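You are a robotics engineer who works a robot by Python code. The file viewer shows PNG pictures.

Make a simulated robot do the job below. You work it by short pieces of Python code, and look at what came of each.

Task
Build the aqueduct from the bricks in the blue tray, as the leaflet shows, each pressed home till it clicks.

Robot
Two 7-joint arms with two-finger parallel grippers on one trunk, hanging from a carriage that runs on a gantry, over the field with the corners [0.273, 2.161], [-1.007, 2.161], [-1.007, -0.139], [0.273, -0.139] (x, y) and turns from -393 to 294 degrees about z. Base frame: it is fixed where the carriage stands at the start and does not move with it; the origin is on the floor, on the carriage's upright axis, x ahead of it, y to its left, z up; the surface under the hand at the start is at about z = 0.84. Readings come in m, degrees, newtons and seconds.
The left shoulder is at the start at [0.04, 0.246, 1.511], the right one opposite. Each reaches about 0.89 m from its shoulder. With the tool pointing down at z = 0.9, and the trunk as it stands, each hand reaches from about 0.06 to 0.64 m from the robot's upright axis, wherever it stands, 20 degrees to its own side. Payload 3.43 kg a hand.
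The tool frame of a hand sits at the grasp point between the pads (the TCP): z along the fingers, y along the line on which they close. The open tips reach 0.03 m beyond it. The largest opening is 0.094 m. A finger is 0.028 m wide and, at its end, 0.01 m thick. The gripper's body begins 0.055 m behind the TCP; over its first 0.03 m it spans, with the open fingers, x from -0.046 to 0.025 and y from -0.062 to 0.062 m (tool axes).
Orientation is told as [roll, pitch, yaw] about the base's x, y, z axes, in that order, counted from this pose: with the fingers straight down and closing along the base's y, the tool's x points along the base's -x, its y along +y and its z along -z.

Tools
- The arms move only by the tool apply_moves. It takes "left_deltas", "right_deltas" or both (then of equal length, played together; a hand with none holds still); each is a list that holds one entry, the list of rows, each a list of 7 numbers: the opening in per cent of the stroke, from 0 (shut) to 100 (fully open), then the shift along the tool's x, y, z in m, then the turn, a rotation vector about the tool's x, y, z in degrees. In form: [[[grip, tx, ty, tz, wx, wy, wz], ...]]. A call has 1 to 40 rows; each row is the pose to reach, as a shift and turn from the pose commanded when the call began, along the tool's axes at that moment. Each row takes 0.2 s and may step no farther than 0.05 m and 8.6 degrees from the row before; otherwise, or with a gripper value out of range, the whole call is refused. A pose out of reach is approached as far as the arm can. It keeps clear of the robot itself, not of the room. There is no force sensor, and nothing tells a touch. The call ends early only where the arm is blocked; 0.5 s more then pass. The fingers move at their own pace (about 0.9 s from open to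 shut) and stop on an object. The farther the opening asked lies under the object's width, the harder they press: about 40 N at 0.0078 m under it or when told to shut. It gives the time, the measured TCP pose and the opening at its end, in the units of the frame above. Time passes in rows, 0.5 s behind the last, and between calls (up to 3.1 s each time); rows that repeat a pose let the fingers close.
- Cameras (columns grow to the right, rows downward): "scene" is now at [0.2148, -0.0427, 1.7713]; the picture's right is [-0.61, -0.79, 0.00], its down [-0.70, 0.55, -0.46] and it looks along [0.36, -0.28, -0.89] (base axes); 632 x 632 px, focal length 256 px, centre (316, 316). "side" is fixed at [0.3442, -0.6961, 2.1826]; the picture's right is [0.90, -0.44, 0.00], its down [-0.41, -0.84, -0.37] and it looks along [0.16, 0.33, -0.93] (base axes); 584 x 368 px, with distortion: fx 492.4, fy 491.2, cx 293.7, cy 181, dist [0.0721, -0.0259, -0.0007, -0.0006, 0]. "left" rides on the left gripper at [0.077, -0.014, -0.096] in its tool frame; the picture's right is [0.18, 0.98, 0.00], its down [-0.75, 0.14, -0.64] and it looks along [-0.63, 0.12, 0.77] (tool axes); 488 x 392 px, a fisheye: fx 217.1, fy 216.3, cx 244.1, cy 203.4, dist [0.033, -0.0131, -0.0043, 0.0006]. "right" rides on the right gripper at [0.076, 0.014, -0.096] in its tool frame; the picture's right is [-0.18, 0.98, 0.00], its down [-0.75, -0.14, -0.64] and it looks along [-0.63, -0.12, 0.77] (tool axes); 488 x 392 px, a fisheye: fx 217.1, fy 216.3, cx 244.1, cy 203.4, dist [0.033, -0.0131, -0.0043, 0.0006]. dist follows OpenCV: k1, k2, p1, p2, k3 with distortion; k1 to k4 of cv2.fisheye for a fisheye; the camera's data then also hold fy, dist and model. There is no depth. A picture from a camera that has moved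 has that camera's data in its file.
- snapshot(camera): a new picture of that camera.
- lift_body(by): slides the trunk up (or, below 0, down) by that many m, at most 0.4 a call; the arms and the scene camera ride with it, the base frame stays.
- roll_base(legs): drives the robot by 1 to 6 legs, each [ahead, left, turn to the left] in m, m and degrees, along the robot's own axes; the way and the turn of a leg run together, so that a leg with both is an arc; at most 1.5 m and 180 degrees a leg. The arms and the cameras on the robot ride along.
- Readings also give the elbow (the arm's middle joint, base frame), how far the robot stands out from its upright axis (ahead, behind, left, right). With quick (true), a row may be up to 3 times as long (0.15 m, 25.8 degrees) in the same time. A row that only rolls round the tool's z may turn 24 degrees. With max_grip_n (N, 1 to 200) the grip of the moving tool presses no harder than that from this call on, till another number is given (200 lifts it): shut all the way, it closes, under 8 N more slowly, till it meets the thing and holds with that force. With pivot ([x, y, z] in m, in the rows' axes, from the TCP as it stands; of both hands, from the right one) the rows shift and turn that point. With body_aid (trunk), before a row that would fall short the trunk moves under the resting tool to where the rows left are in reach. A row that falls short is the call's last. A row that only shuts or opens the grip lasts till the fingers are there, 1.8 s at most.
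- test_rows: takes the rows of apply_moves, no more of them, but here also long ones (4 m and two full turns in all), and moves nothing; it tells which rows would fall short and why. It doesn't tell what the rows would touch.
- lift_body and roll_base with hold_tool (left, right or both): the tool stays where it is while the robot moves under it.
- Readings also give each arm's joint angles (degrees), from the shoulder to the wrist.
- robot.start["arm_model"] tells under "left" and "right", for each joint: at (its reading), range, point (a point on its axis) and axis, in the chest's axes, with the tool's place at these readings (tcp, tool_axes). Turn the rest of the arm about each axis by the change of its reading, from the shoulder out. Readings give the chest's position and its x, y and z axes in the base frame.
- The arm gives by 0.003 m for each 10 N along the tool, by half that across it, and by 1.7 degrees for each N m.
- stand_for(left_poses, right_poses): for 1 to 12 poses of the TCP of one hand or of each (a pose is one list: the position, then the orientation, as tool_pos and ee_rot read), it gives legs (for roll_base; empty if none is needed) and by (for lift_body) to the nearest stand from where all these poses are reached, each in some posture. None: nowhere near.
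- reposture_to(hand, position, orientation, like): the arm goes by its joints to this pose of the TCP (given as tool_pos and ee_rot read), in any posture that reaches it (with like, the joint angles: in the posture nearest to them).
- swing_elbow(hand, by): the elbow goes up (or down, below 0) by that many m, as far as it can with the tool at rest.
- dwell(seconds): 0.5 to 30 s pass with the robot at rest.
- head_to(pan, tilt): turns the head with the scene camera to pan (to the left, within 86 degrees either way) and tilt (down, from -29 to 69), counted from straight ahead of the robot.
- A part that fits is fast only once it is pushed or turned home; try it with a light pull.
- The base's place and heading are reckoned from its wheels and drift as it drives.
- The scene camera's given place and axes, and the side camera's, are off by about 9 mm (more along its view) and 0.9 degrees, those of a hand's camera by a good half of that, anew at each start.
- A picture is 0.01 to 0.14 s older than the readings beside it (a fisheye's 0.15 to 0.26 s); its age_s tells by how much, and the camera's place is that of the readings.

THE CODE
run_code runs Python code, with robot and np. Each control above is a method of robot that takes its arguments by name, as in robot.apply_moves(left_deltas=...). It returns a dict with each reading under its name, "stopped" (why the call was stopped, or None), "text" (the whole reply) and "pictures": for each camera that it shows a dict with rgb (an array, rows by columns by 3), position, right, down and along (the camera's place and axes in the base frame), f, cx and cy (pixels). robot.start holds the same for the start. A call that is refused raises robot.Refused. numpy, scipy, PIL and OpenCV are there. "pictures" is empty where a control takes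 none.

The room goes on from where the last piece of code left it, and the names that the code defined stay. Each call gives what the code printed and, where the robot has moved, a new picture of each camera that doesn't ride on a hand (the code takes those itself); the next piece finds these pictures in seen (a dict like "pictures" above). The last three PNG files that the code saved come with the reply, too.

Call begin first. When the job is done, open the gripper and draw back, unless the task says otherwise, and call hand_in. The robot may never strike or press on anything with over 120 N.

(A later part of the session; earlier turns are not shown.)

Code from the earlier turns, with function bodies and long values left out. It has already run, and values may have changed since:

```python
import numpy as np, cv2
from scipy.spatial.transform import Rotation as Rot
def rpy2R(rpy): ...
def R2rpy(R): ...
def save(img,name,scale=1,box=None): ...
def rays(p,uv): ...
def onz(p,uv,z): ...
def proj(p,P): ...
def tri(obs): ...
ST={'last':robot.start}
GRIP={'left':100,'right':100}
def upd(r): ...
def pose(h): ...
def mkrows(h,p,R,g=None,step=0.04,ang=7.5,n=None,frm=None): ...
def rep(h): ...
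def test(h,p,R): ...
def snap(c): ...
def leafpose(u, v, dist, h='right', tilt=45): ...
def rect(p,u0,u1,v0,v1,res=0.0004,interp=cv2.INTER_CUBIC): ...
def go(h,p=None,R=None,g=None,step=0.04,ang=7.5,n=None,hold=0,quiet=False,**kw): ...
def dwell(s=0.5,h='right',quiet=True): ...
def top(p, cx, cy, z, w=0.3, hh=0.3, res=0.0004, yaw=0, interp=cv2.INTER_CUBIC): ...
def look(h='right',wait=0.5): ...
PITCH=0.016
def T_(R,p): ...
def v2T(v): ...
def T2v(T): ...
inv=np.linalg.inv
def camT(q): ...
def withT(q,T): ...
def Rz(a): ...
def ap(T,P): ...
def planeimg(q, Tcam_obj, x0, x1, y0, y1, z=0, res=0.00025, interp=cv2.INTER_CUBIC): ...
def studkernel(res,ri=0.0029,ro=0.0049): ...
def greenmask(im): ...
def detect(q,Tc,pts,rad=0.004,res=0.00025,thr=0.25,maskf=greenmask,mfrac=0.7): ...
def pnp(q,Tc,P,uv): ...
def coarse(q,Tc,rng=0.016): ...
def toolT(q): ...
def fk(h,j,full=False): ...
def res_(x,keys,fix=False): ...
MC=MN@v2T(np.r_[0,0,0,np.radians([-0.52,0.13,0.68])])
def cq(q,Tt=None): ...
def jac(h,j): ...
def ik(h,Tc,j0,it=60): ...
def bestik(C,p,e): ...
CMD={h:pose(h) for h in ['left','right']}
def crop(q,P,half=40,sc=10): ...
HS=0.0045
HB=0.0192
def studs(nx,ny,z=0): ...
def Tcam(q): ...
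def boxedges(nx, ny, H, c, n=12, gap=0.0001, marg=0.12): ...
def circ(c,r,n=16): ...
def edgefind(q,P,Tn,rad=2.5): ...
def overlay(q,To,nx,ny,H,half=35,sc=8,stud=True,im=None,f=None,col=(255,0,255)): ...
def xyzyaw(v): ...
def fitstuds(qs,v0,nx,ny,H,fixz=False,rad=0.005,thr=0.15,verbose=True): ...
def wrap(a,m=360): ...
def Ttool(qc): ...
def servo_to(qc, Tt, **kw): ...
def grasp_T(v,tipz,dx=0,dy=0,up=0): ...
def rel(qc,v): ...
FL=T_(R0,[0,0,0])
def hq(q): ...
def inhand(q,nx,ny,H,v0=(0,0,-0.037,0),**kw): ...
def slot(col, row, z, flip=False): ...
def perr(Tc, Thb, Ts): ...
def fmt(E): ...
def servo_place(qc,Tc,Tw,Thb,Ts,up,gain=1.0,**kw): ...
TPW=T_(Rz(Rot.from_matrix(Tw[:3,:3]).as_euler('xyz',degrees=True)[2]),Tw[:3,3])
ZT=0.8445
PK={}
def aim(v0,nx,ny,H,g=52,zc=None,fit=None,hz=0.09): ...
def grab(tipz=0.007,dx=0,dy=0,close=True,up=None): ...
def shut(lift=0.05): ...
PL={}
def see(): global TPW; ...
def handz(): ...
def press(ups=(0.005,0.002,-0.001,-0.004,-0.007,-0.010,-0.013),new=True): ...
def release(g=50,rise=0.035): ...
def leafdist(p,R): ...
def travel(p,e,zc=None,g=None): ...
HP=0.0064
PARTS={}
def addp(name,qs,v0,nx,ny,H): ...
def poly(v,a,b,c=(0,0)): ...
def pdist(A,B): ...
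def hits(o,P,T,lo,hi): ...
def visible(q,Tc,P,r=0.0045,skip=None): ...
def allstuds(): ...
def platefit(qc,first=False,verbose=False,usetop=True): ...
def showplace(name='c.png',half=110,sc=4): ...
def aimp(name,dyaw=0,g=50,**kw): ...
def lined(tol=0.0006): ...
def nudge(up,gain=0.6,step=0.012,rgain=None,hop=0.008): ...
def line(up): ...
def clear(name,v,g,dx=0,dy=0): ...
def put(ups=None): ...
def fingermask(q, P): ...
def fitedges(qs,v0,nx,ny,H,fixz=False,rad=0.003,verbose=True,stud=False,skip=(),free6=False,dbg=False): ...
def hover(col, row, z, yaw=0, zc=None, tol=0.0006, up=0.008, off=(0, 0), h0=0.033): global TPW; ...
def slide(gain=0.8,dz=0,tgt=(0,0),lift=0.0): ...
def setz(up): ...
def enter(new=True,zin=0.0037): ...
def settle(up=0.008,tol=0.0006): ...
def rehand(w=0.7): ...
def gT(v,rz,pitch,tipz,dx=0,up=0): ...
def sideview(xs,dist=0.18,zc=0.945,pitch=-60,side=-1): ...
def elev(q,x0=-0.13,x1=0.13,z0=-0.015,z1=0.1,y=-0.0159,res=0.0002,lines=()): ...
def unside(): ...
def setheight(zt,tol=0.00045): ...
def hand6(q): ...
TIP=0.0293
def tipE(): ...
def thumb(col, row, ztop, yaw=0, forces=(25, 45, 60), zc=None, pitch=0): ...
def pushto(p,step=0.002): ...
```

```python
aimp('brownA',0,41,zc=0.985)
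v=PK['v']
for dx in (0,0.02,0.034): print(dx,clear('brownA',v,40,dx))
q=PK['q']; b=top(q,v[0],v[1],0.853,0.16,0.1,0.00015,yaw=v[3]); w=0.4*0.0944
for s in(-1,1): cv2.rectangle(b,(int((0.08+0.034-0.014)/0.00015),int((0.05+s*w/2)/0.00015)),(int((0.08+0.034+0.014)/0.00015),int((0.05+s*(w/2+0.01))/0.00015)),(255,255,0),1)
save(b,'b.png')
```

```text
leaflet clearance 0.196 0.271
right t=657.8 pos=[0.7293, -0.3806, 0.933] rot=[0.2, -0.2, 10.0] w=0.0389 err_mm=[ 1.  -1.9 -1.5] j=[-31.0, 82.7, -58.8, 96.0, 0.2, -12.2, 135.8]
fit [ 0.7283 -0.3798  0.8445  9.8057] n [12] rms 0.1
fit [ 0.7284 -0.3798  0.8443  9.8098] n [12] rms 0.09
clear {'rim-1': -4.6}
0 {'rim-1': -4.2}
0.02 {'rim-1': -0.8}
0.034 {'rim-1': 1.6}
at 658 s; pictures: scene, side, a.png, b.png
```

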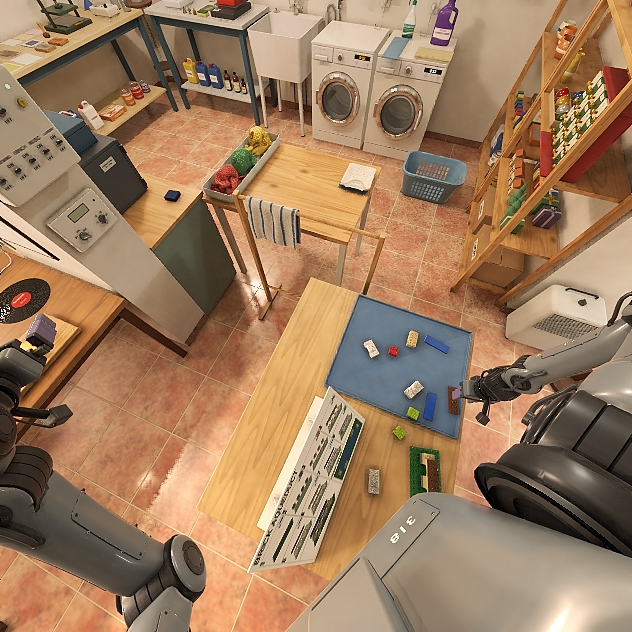

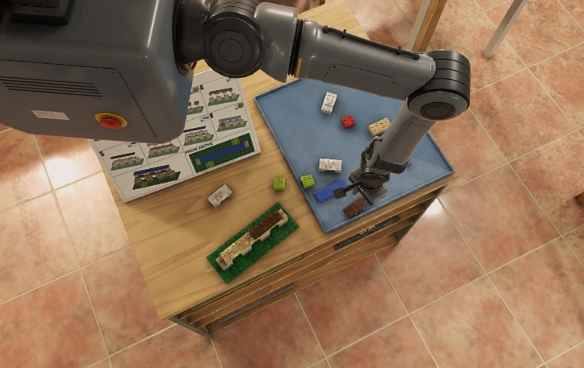

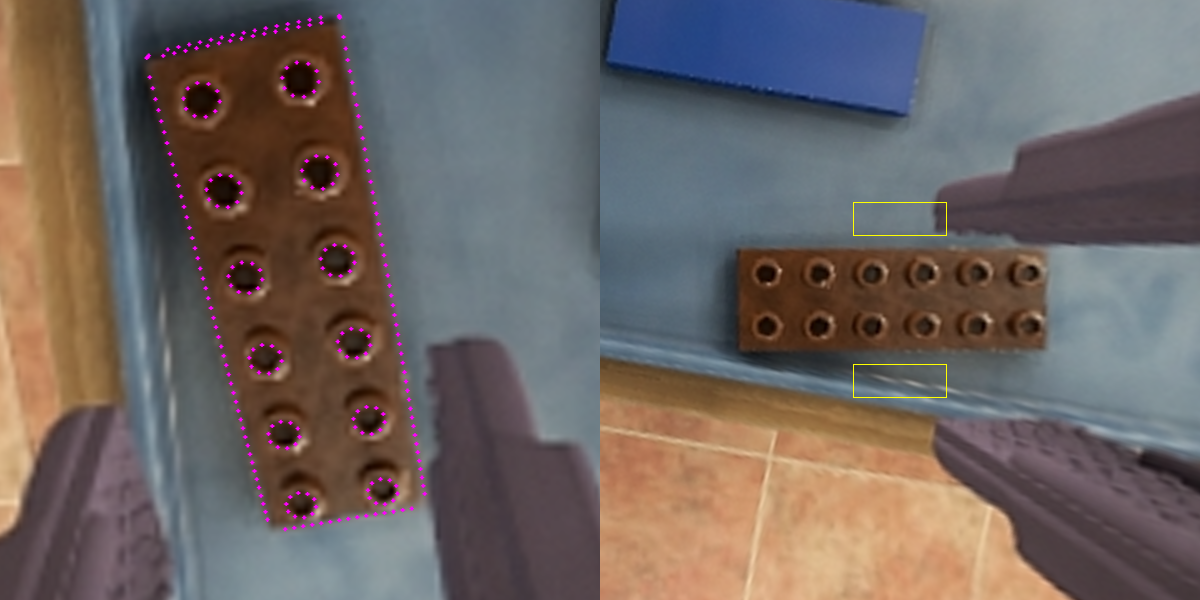

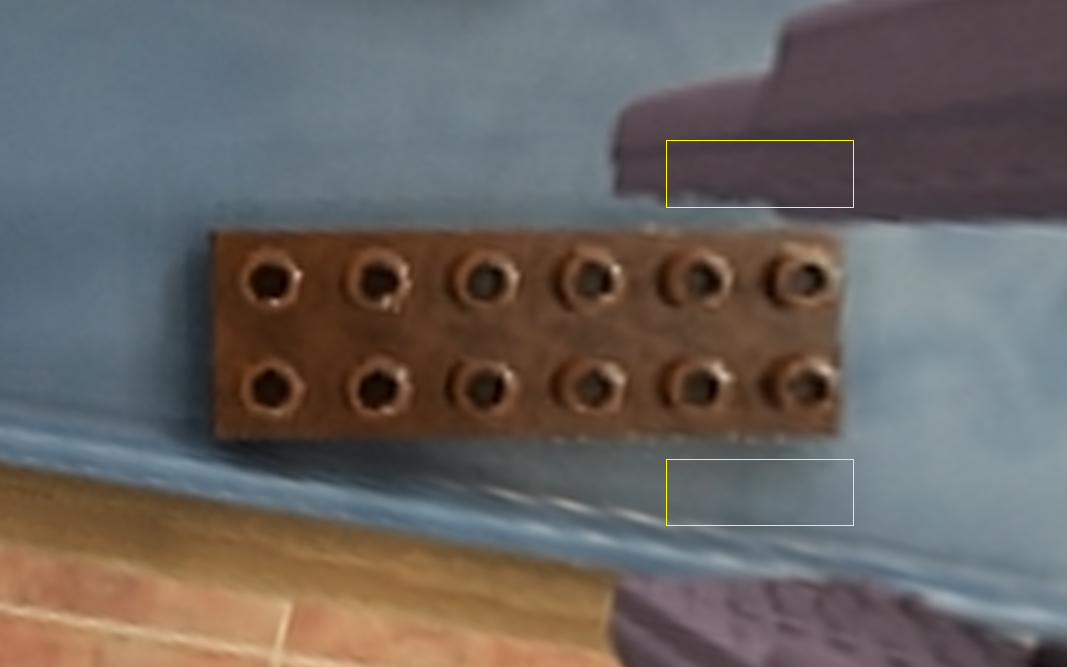

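```python
go('right',g=40,hold=2,quiet=True)
grab(tipz=0.001,dx=0.046,dy=0.0008,close=False)
r=rel(PK['q'],PK['v']); assert r[0][2]<32.3
go('right',g=0,hold=3); assert 0.028<ST['last']['right_width']<0.033
p0=CMD['right'][0].copy(); v=PK['v']
go('right',p0+[0,0.002,0.02],step=0.007)
d=np.array([0.80-v[0],-0.30-v[1],0]); go('right',p0+d+[0,0,0.02],step=0.03)
q=cq(look()); vb=fitstuds([q],v+np.r_[d[:2],0.02,0],6,2,HP)
go('right',CMD['right'][0]+[0,0,ZT-vb[2]],step=0.005)
go('right',g=48,hold=3); go('right',CMD['right'][0]+[0,0,0.03],step=0.015)
PARTS['brownA']=(np.r_[vb[:2],ZT,vb[3]],6,2,HP)
aimp('brownA',0,48,zc=0.93)
```

```text
fit [ 0.7286 -0.3796  0.8452  9.7477] n [12] rms 0.13
hover (array([45.4,  0.2, 45.9]), array([-0.24,  0.18, -0.28]))
fit [ 0.7288 -0.3795  0.8449  9.7936] n [12] rms 0.14
down (array([45.8,  1.9, 31.6]), array([-0.09, -0.35,  0.23]))
fit [ 0.7282 -0.3793  0.8457  9.7671] n [12] rms 0.15
down2 (array([45.1,  1.4, 30.5]), array([0.33, 0.26, 0.2 ]))
right t=664.7 pos=[0.7718, -0.3695, 0.8757] rot=[0.3, 0.3, 10.0] w=0.0308 err_mm=[-1.6 -0.3 -0.5] j=[-22.8, 71.7, -55.8, 78.1, -9.9, -4.8, 130.2]
right t=665.7 pos=[0.7742, -0.3682, 0.8938] rot=[0.3, 0.2, 10.0] w=0.0308 err_mm=[ 0.8 -1.  -2.4] j=[-24.7, 75.5, -55.4, 82.9, -9.0, -5.8, 132.3]
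right t=666.9 pos=[0.8451, -0.2911, 0.8961] rot=[0.3, 0.3, 10.0] w=0.0308 err_mm=[-0.1 -1.3 -0.1] j=[-8.9, 71.8, -53.5, 74.4, -25.9, -3.6, 129.6]
fit [ 0.8001 -0.2994  0.8659 10.604 ] n [12] rms 0.13
right t=668.8 pos=[0.8442, -0.2897, 0.8737] rot=[0.4, 0.4, 10.0] w=0.0308 err_mm=[-1.   0.1 -1.2] j=[-7.1, 67.6, -53.9, 68.9, -26.3, -2.9, 126.8]
right t=670.1 pos=[0.8466, -0.2894, 0.875] rot=[0.4, 0.3, 10.0] w=0.0456 err_mm=[1.4 0.4 0.1] j=[-7.0, 67.4, -53.9, 68.6, -26.3, -2.9, 126.7]
right t=671.1 pos=[0.8452, -0.291, 0.9048] rot=[0.4, 0.3, 10.0] w=0.0457 err_mm=[ 0.  -1.2 -0.1] j=[-10.0, 73.1, -52.5, 76.4, -25.9, -4.0, 130.4]
leaflet clearance 0.262 0.262
right t=672.7 pos=[0.7996, -0.2998, 0.9342] rot=[0.0, -0.3, 10.5] w=0.0457 err_mm=[-0.5 -0.4 -0.3] j=[-17.5, 80.8, -53.6, 91.2, -18.6, -10.1, 136.7]
fit [ 0.8001 -0.2999  0.8445 10.4552] n [12] rms 0.1
fit [ 0.8    -0.2999  0.8448 10.4558] n [12] rms 0.1
clear {}
at 673 s; pictures: scene, side, b.png, a.png
```

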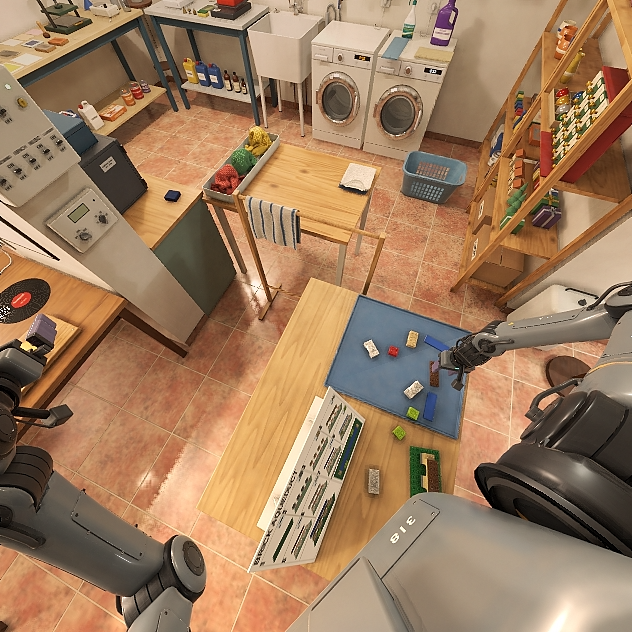

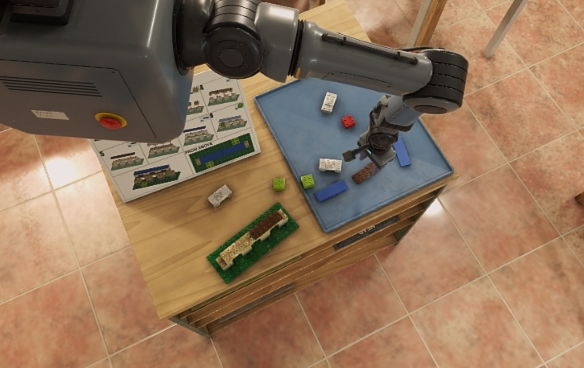

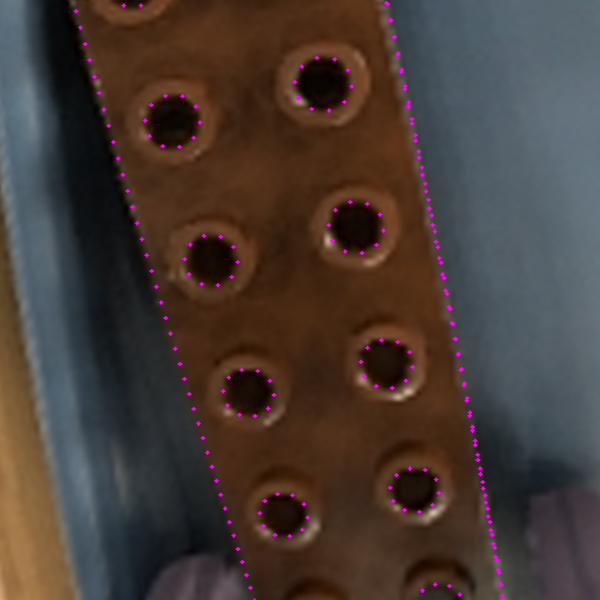

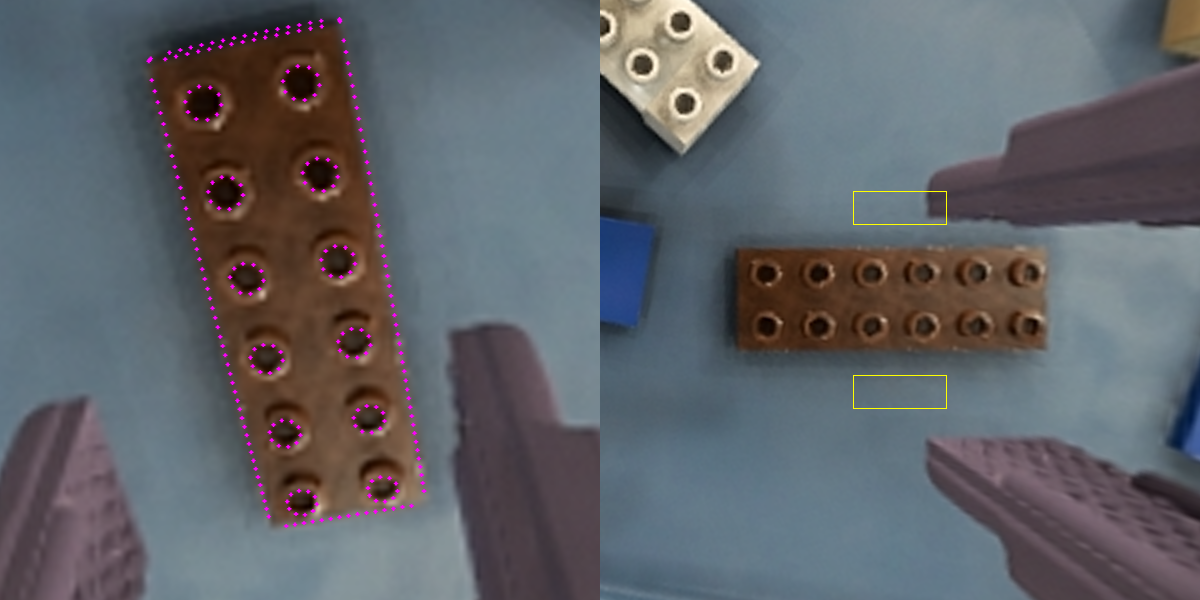

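```python
grab(tipz=0.001,close=False); setheight(0.0305,0.0006); shut(); del PARTS['brownA']
T=hand6(PK['hq']); PK['Thb']=xyzyaw(inhand(PK['hq'],6,2,HP,v0=np.r_[T[:3,3],0]))
hover(4.5,2.5,3*HB,yaw=180,zc=0.99,h0=0.025,off=(1,0)); hand6(PL['q']); rehand(0.7)
```

```text
fit [ 0.8005 -0.3001  0.8441 10.4356] n [12] rms 0.11
hover (array([ 0.7,  0.6, 44.9]), array([-0.15,  0.19,  0.09]))
fit [ 0.8003 -0.2996  0.8448 10.4797] n [12] rms 0.09
down (array([-0.1, -0.5, 31.8]), array([ 0.01, -0.28, -0.01]))
(array([ 0.1, -0.7, 31.5]), array([ 0.01, -0.27,  0.04]))
(array([ 0.8, -0.4, 30.4]), array([ 0.03, -0.26, -0.  ]))
width 0.0305
fit [-0.001  -0.0001 -0.0307 -0.5358] n [12] rms 0.11
fit [-0.0011 -0.0001 -0.0304 -0.549 ] n [12] rms 0.13
pre xyz_mm=[ -0.97   0.41 -30.42] rpy=[-0.03  0.26  0.  ] w 0.0305
hand6 xyz_mm=[ -1.25  -0.21 -30.36] rpy=[-0.75  0.45 -0.6 ] 9 0.1
fit [-0.001  -0.0001 -0.0307 -0.536 ] n [12] rms 0.11
leaflet clearance 0.194 0.214
right t=688.4 pos=[0.3592, -0.3586, 0.9591] rot=[-0.1, 0.1, -166.2] w=0.0305 err_mm=[ 0.1 -1.5 -1.1] j=[-33.1, 47.5, -89.8, 108.4, 53.2, -46.9, -88.8]
plate n 29 of 29 top 6 rej 0 rms 0.12 [ 0.4097 -0.3448  0.852 ] [-0.18 -0.25 13.41]
xyz_mm=[ 1.47  1.63 24.23] rpy=[-0.31 -0.16 -0.12]
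xyz_mm=[-0.51  0.42 20.39] rpy=[ 0.21 -0.08 -0.11]
xyz_mm=[-0.12 -0.04  9.68] rpy=[ 0.19 -0.06  0.38]
xyz_mm=[0.65 0.19 8.  ] rpy=[-0.19  0.32  0.03] 31
xyz_mm=[ 0.65 -0.38  7.44] rpy=[-0.11 -0.16  0.06] 28
xyz_mm=[0.39 0.06 8.03] rpy=[-0.09 -0.15  0.08] 31
final xyz_mm=[0.99 0.06 8.03] rpy=[-0.09 -0.15  0.08]
hand6 xyz_mm=[ -0.95  -0.42 -30.76] rpy=[-0.72 -0.19 -0.27] 9 0.23
in hand [ -0.97  -0.14 -30.7   -0.54] -> [ -1.1   -0.19 -30.5   -0.35]
xyz_mm=[0.86 0.01 8.23] rpy=[-0.09 -0.15  0.26]
at 698 s; pictures: scene, side, b.png, c.png
```

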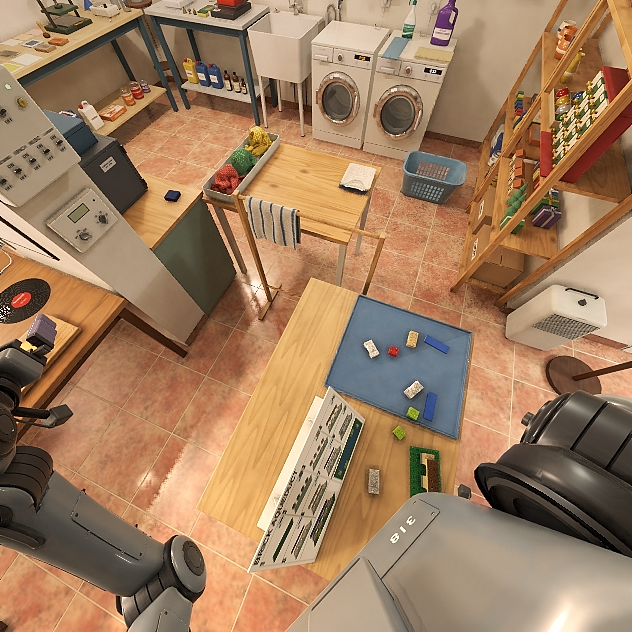

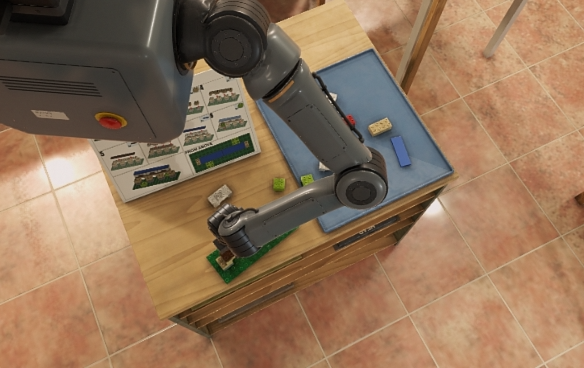

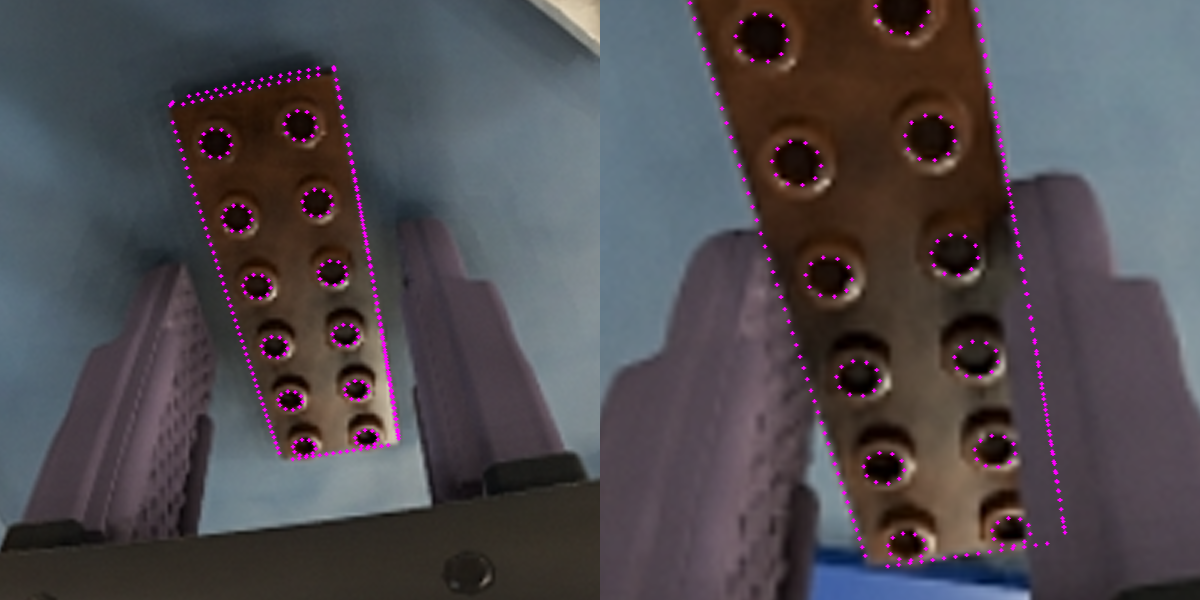

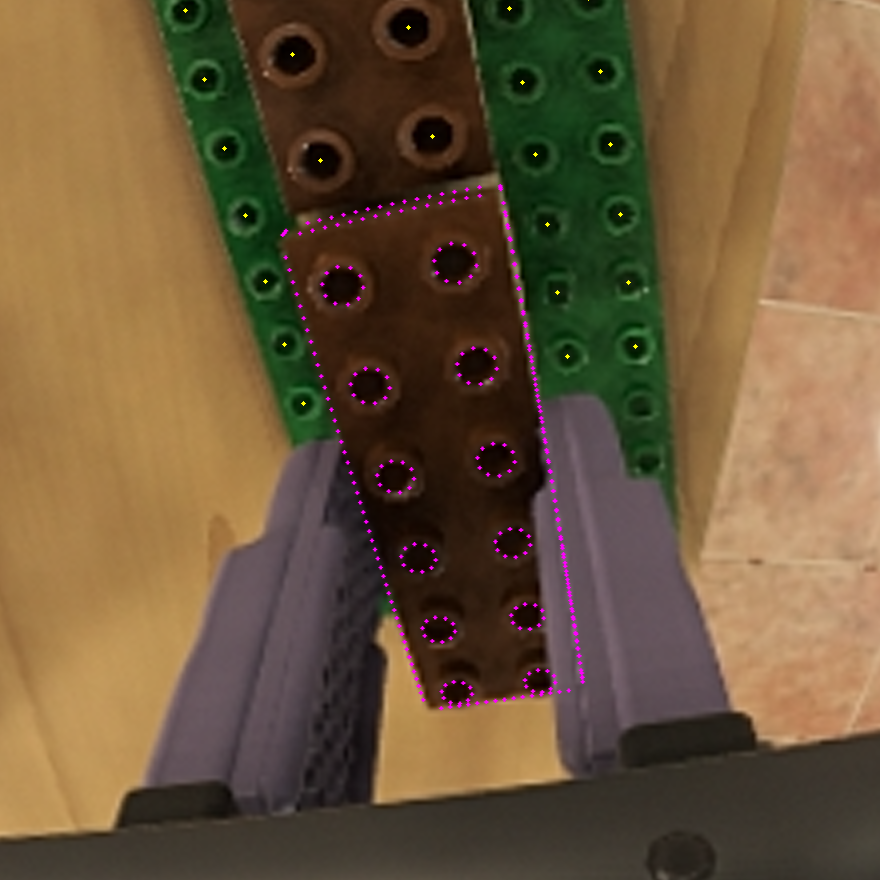

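```python
def enter2(new=True,up=0.0032,tg=((0,0),(0.0005,0),(-0.0004,0),(0,0.0005),(0,-0.0005))):
    if new: PL['p0']=CMD['right'][0].copy(); PL['z0']=PL['E'][2,3]
    E=setz(0.0052)
    if E[2,3]>0.0062: print('caught high'); return False
    E=setz(up); zt=E[2,3]
    if zt>0.0053: print('caught high'); return False
    if zt<0.0037 and np.abs(E[:2,3]).max()<0.0004: return True
    for tgt in tg:
        for i in range(4):
            E=slide(0.7,tgt=tgt,lift=0.0011); line(up)
            if E[2,3]<zt-0.00045 or E[2,3]<0.0037: return True
            if np.abs(E[:2,3]-tgt).max()<0.00025: break
        E=setz(0.001)
        if E[2,3]<zt-0.00045: return True
        E=setz(up)
    return False
ok=enter2(); print(ok)
if ok: press((0.0,-0.003,-0.006,-0.008),new=False); hand6(PL['q']); showplace()
```

```text
cmd   5.2 F~   4N xyz_mm=[ 0.9  -0.02  6.3 ] rpy=[-0.1  -0.2   0.26]
caught high
False
at 699 s; pictures: scene, side
```

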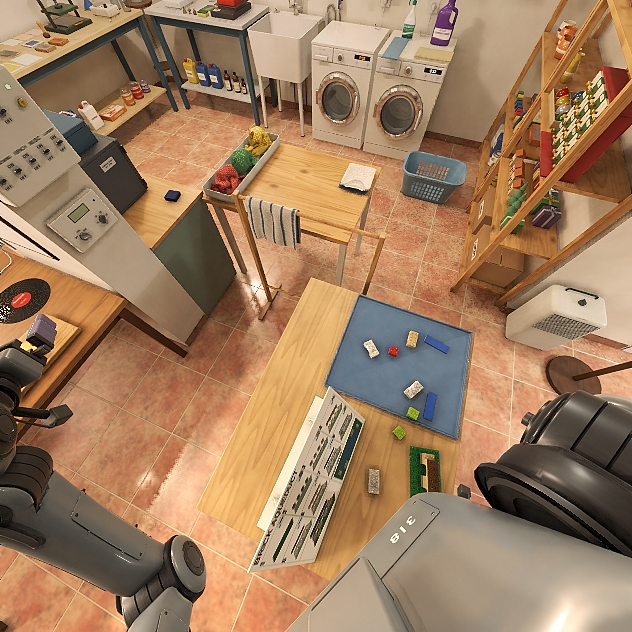

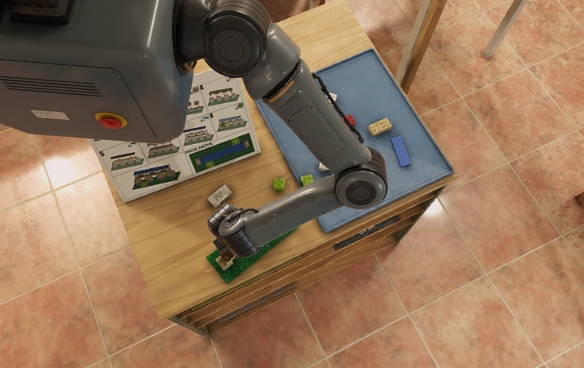

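```python
E=setz(0.0037); hand6(PL['q'])
if E[2,3]<0.0055:
    def enter3(up=0.0030,tg=((0,0),(0.0005,0),(-0.0004,0),(0,0.0005),(0,-0.0005))):
        E=setz(up); zt=E[2,3]
        if zt>0.0054: print('caught high'); return False
        if zt<0.0037 and np.abs(E[:2,3]).max()<0.0004: return True
        for tgt in tg:
            for i in range(4):
                E=slide(0.7,tgt=tgt,lift=0.0011); line(up)
                if E[2,3]<zt-0.00045 or E[2,3]<0.0037: return True
                if np.abs(E[:2,3]-tgt).max()<0.00025: break
            E=setz(0.001)
            if E[2,3]<zt-0.00045: return True
            E=setz(up)
        return False
    ok=enter3(); print(ok)
    if ok: press((0.0,-0.003,-0.006,-0.008),new=False); hand6(PL['q']); showplace()
```

```text
cmd   3.7 F~   3N xyz_mm=[0.99 0.24 4.55] rpy=[-0.06 -0.25  0.31]
hand6 xyz_mm=[ -0.89  -0.42 -30.91] rpy=[-0.69 -0.21 -0.24] 9 0.22
cmd   3.0 F~   5N xyz_mm=[ 1.05 -0.05  4.42] rpy=[-0.01 -0.28  0.3 ]
cmd   3.0 F~   3N xyz_mm=[-0.1   0.13  3.98] rpy=[-0.09 -0.18  0.03]
cmd   1.0 F~   9N xyz_mm=[-0.12  0.11  3.77] rpy=[-0.13 -0.22 -0.02]
True
cmd   0.0 F~  12N xyz_mm=[-0.13  0.1   3.64] rpy=[-0.13 -0.22 -0.04] hand [ -1.11  -0.22 -30.55  -0.24]
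cmd  -3.0 F~  22N xyz_mm=[-0.11  0.12  3.49] rpy=[-0.18 -0.26 -0.05] hand [ -1.13  -0.26 -30.57  -0.26]
cmd  -6.0 F~  31N xyz_mm=[-0.11  0.11  3.28] rpy=[-0.22 -0.26 -0.07] hand [ -1.14  -0.25 -30.55  -0.26]
cmd  -8.0 F~  30N xyz_mm=[-0.12  0.11  0.86] rpy=[-0.23 -0.19 -0.07] hand [ -1.12  -0.25 -30.51  -0.27]
hand6 xyz_mm=[ -0.93  -0.47 -30.84] rpy=[-0.74 -0.16 -0.28] 9 0.19
at 707 s; pictures: scene, side, c.png
```

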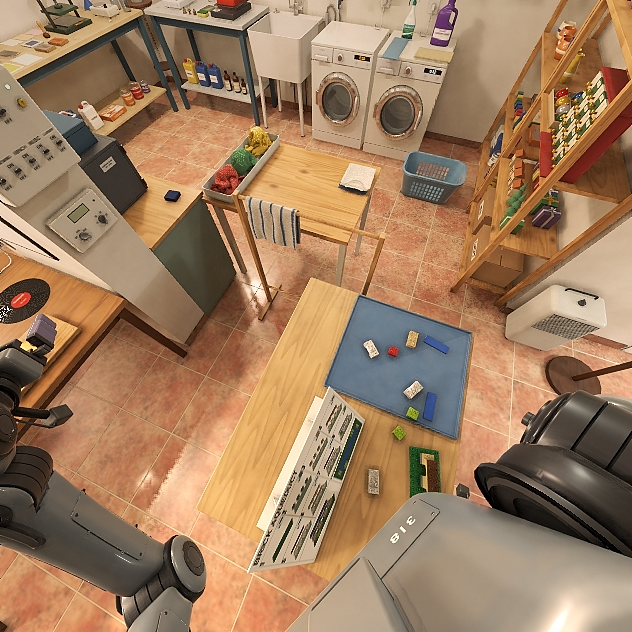

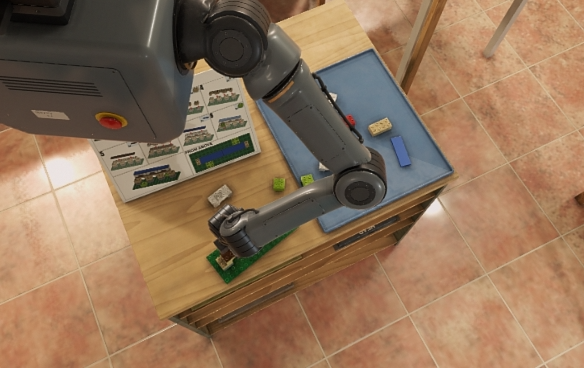

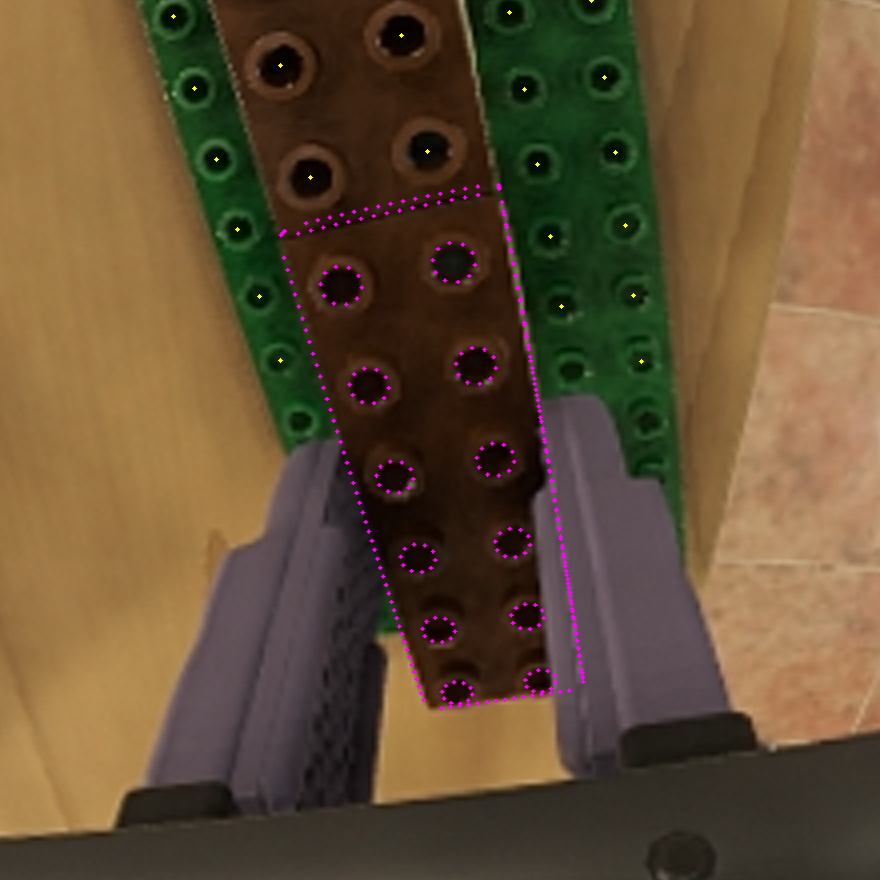

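```python
press((-0.010,),new=False); release()
thumb(4.5,2.5,3*HB+HP+HS,180,(25,45,55))
aimp('white1',0,48,zc=0.99)
```

```text
cmd -10.0 F~  34N xyz_mm=[-0.12  0.12  0.33] rpy=[-0.24 -0.27 -0.07] hand [ -1.19  -0.3  -30.42  -0.28]
plate n 38 of 50 top 8 rej 4 rms 0.13 [ 0.4104 -0.3447  0.8521] [-0.17 -0.24 13.46]
fit [-0.0003  0.0002  0.0006 -0.0828] n [12] rms 0.15
fit [-0.0001  0.0001  0.     -0.0609] n [12] rms 0.18
leaflet clearance 0.212 0.212
right t=714.4 pos=[0.363, -0.3556, 0.9574] rot=[0.0, 0.1, -166.6] w=0.0001 err_mm=[-0.   0.4 -1.3] j=[-32.2, 48.1, -89.9, 108.5, 51.9, -47.4, -87.0]
tip at [-0.79 -0.41  4.97]
F~ 8 tip [-0.56 -0.56 -0.11]
F~ 24 tip [-0.56 -0.54 -0.17]
F~ 44 tip [-0.58 -0.58 -0.18]
F~ 54 tip [-0.57 -0.59 -0.18]
leaflet clearance 0.15 0.136
right t=733.4 pos=[0.7081, -0.239, 0.9333] rot=[0.1, 0.0, -31.3] w=0.045 err_mm=[-1.2 -2.7 -1.2] j=[-45.8, 47.0, 2.8, 101.5, -43.0, -37.0, 156.0]
fit [  0.709   -0.2374   0.8445 -31.839 ] n [8] rms 0.14
fit [  0.7086  -0.2371   0.8456 -31.8626] n [8] rms 0.09
clear {}
at 734 s; pictures: scene, side, d.png, a.png
```

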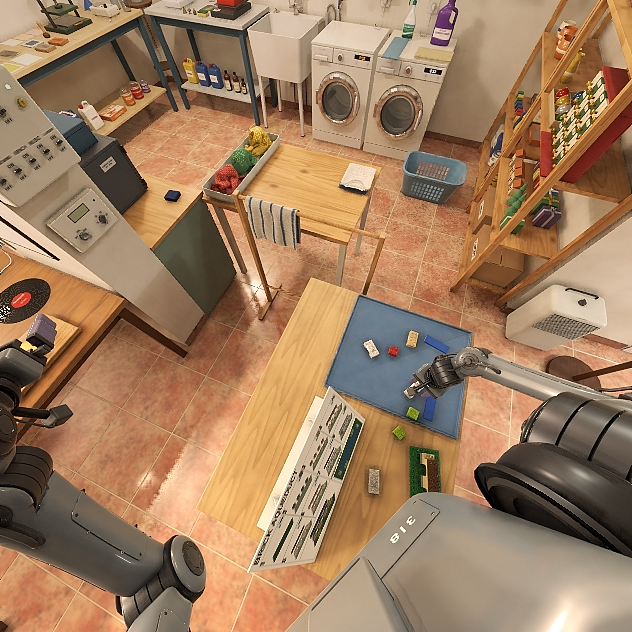

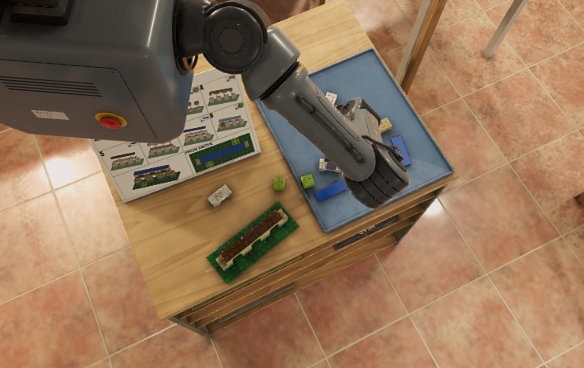

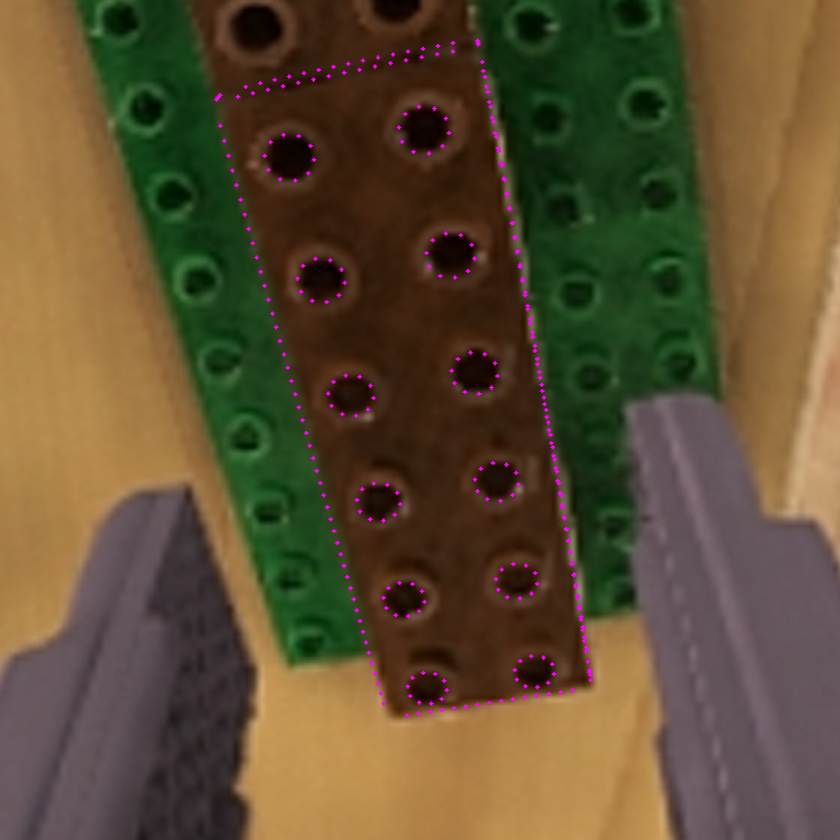

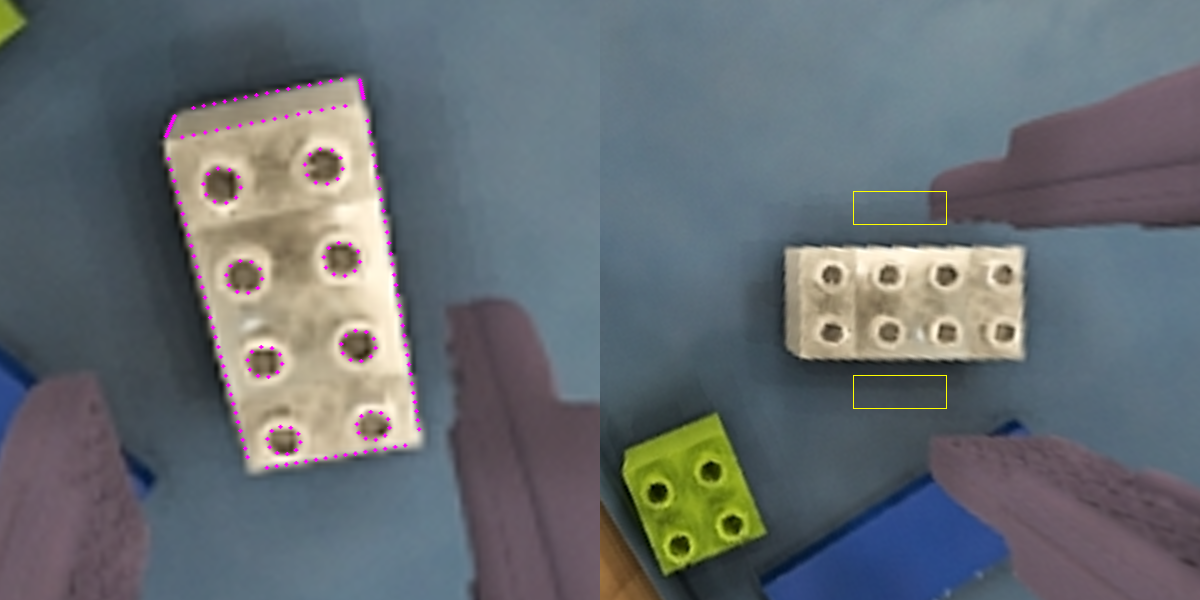

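```python
Z4=3*HB+HP
def put(ups=(-0.001,-0.004,-0.007,-0.0095)):
    PL['p0']=CMD['right'][0].copy(); PL['z0']=PL['E'][2,3]
    ok=enter3()
    if not ok: print('did not enter'); return False
    ok=press(ups,new=False)
    if ok and abs(PL['E'][2,3])<0.0012: release(); return True
    return False
grab(tipz=0.005); del PARTS['white1']
hover(11.5,2.5,Z4,yaw=0,zc=1.0,h0=0.025); rehand(0.5)
assert np.abs(PL['E'][:2,3]).max()<0.0018
print(put())
```

```text
fit [  0.7095  -0.2366   0.8458 -31.9263] n [8] rms 0.23
hover (array([ 0.4,  1.2, 58.6]), array([ 0.19, -0.03,  0.  ]))
fit [  0.709   -0.2369   0.8448 -31.9938] n [8] rms 0.13
down (array([-0. , -0.6, 33.1]), array([ 0.18, -0.01,  0.11]))
fit [  0.7094  -0.2365   0.8452 -31.8737] n [8] rms 0.11
down2 (array([ 0.3, -0.2, 34.9]), array([-0.34, -0.12, -0.31]))
width 0.0307
fit [-0.0004 -0.0001 -0.035  -0.0273] n [8] rms 0.19
fit [-0.0005 -0.     -0.0349 -0.0396] n [8] rms 0.2
pre xyz_mm=[ -0.42   0.37 -34.86] rpy=[0.34 0.12 0.31] w 0.0307
leaflet clearance 0.16 0.187
Traceback (most recent call last):
  File "code75", line 11, in <module>
    hover(11.5,2.5,Z4,yaw=0,zc=1.0,h0=0.025); rehand(0.5)
    ~~~~~^^^^^^^^^^^^^^^^^^^^^^^^^^^^^^^^^^^
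  File "code54", line 8, in hover
    travel(Tt[:3,3],e,zc)
    ~~~~~~^^^^^^^^^^^^^^^
  File "code34", line 11, in travel
    _travel(p,e,zc,g)
    ~~~~~~~^^^^^^^^^^
  File "code30", line 13, in travel
    tt=test('right',pi,ei); assert 'every' in tt,tt
                                   ^^^^^^^^^^^^^
AssertionError: right hand would fall short: row 6, 7 (row 6: the arm would meet the robot's body; short by 0.029 m and 5.0 degrees; another posture of the arm reaches the last pose; with body_aid the robot looks for a place from which the rows are in reach)
at 742 s; pictures: scene, side, b.png
```

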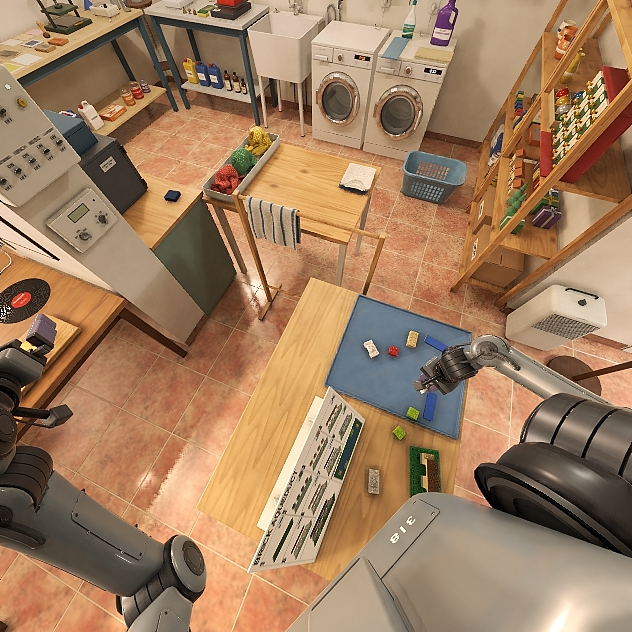

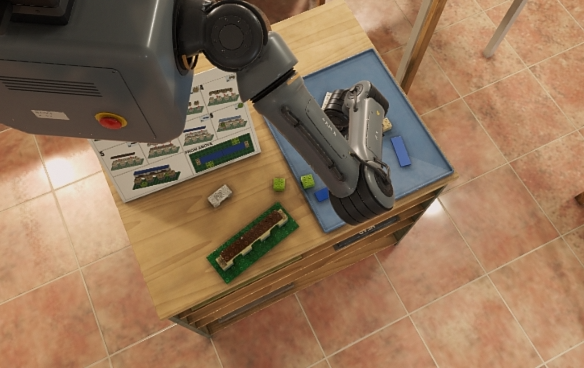

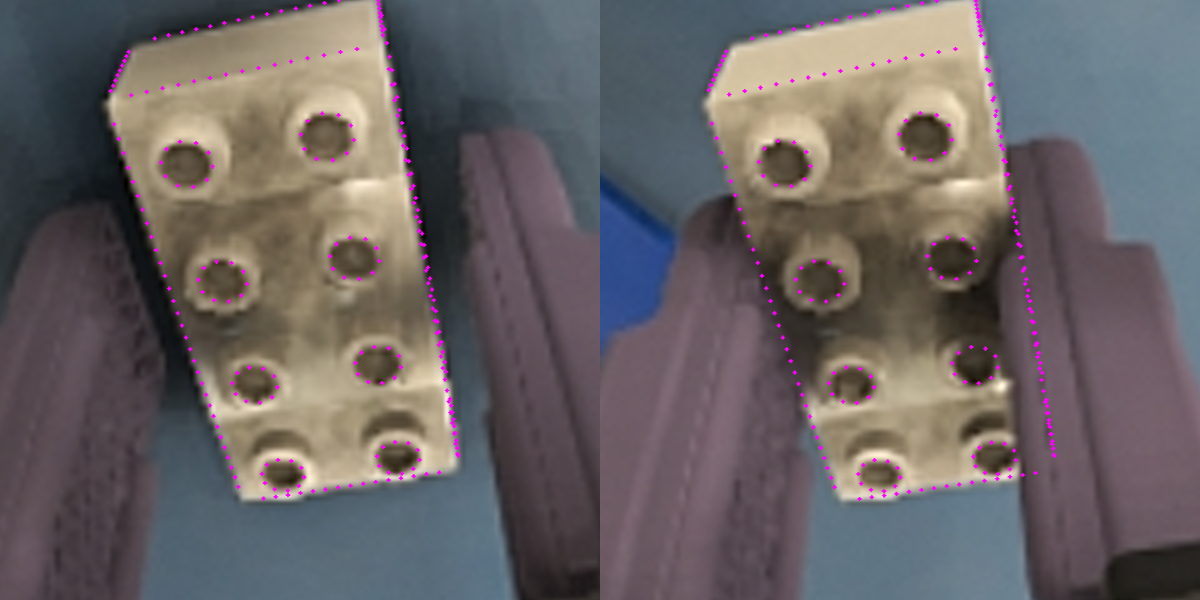

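```python
print(rep('right'),ST['last']['right_elbow'])
go('right',[0.74,-0.28,1.0],[0,0,14])
r=upd(robot.swing_elbow(hand='right',by=0.12)); print(rep('right'),r['right_elbow'])
print(test('right',[0.473,-0.33,1.0],[0,0,13.5]))
```

```text
right t=741.7 pos=[0.7092, -0.2365, 0.9996] rot=[-0.4, -0.1, -32.1] w=0.0307 err_mm=[-0.7 -1.1 -0.4] j=[-50.6, 39.6, 20.2, 112.6, -61.8, -42.7, 161.8] [0.5939, -0.4847, 1.3704]
right t=743.5 pos=[0.7397, -0.2825, 0.9992] rot=[0.1, 0.0, 14.1] w=0.0307 err_mm=[-0.3 -2.5 -0.8] j=[-58.6, 45.0, 23.7, 108.6, -54.6, -33.4, 111.3]
right t=744.6 pos=[0.7398, -0.2822, 0.9989] rot=[0.1, 0.0, 13.8] w=0.0307 err_mm=[-0.2 -2.2 -1.1] j=[-66.2, 59.6, 16.9, 109.9, -42.2, -27.0, 121.0] [0.6782, -0.4915, 1.4591]
right hand would fall short: row 6, 7 (row 6: the arm would meet the robot's body; short by 0.025 m and 0.0 degrees; another posture of the arm reaches the last pose; with body_aid the robot looks for a place from which the rows are in reach)
at 745 s; pictures: scene, side
```

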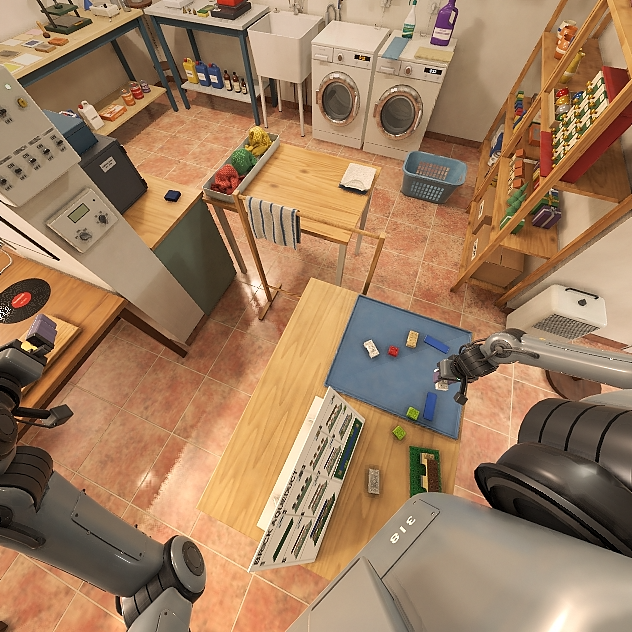

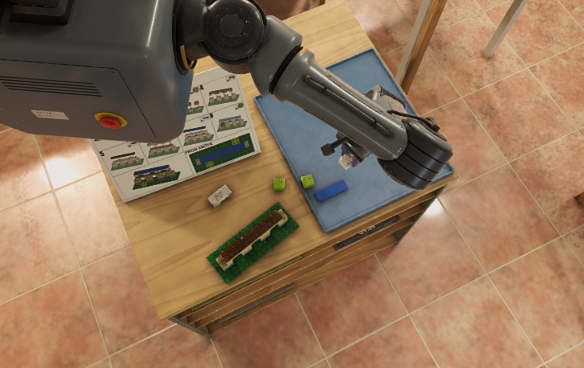

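```python
go('right',[0.76,-0.30,1.05],[0,0,20])
r=ST['last']; C=T_(np.array(r['chest axes']).T,r['chest position'])
C=T_(Rz(59.7),r['chest position']); j0=np.array(r['right_joint angles']); print((C@fk('right',j0))[:3,3])
j1,e,m=ik('right',inv(C)@T_(rpy2R([0,0,20]),[0.76,-0.30,1.05]),[25,98,-100,112,-15,-15,135]); print(j1,e,m)
for t in np.linspace(0,1,6):
    E=C@fk('right',j0+(j1-j0)*t); print(np.round(E[:3,3],3),np.round(R2rpy(E[:3,:3])))
```

```text
right t=745.5 pos=[0.7603, -0.3005, 1.0508] rot=[-0.1, -0.1, 20.0] w=0.0307 err_mm=[ 0.3 -0.5  0.8] j=[-67.0, 46.5, 36.3, 113.6, -61.5, -28.5, 110.0]
[ 0.76066363 -0.29924983  1.05054349]
[ 14.47930608 101.25065892 -88.76684822 116.75202501 -16.24769824 -14.84264531 134.22331572] 1.1857187100668868e-16 27.24797498955803
[ 0.761 -0.299  1.051] [-0. -0. 20.]
[ 0.709 -0.18   1.018] [10.  1. 28.]
[ 0.675 -0.135  1.008] [13.  2. 34.]
[ 0.68  -0.152  1.007] [11.  3. 36.]
[ 0.719 -0.213  1.02 ] [ 5.  3. 31.]
[ 0.76 -0.3   1.05] [ 0. -0. 20.]
at 745 s; pictures: scene, side
```

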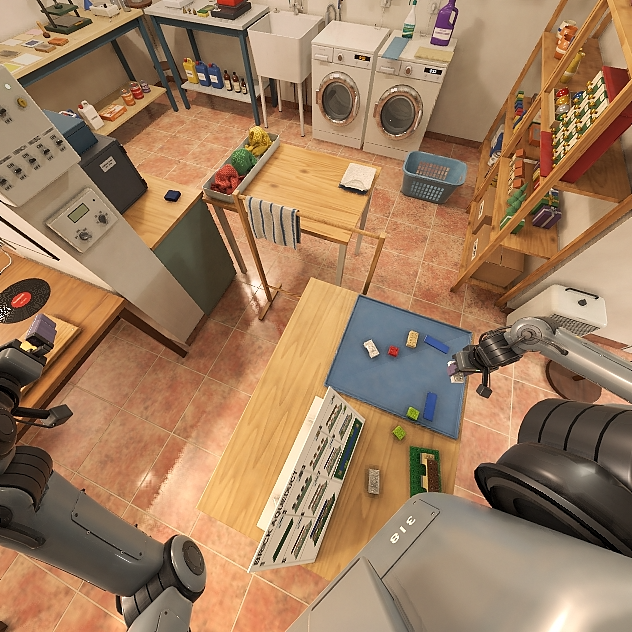

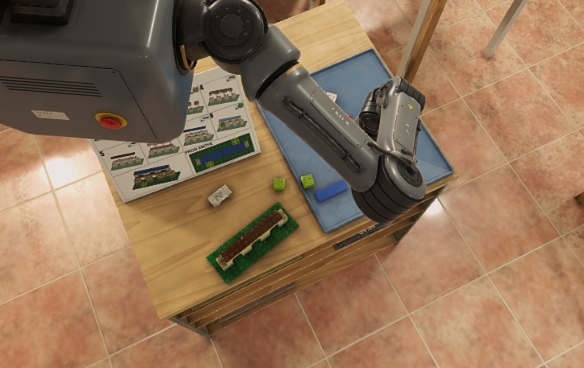

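```python
def repost(p,e,seed):
    r=ST['last']; C=T_(Rz(59.7),r['chest position']); j0=np.array(r['right_joint angles'])
    j1,er,m=ik('right',inv(C)@T_(rpy2R(e),p),seed); Es=[C@fk('right',j0+(j1-j0)*t) for t in np.linspace(0,1,15)]
    dm=min(leafdist(E[:3,3],E[:3,:3]) for E in Es); zm=min(E[2,3] for E in Es); print(np.round(j1),dm,zm); assert dm>0.1 and zm>0.98
    r=upd(robot.reposture_to(hand='right',position=list(map(float,p)),orientation=list(map(float,e)),like=list(map(float,j1))))
    CMD['right']=(np.array(p,float),rpy2R(e)); print(r['stopped'],rep('right'))
go('right',[0.84,-0.36,1.05],[0,0,20]); assert not ST['bad']
repost([0.84,-0.36,1.05],[0,0,20],[25,98,-100,100,-15,-5,130])
print(test('right',[0.473,-0.33,1.0],[0,0,13.5]))
```

```text
right t=746.6 pos=[0.8417, -0.3591, 1.0501] rot=[-0.1, -0.1, 20.0] w=0.0307 err_mm=[1.7 0.9 0.1] j=[-58.0, 43.4, 45.1, 95.3, -70.4, -24.5, 93.2]
[ 15. 102. -91. 102. -14.   1. 129.] 0.1925909963793919 0.9865752311996177
None right t=751.1 pos=[0.8408, -0.3609, 1.0494] rot=[0.0, -0.1, 20.1] w=0.0307 err_mm=[ 0.8 -0.9 -0.6] j=[12.6, 102.1, -89.6, 101.7, -12.9, 0.3, 129.7]
every row is in reach
at 751 s; pictures: scene, side
```

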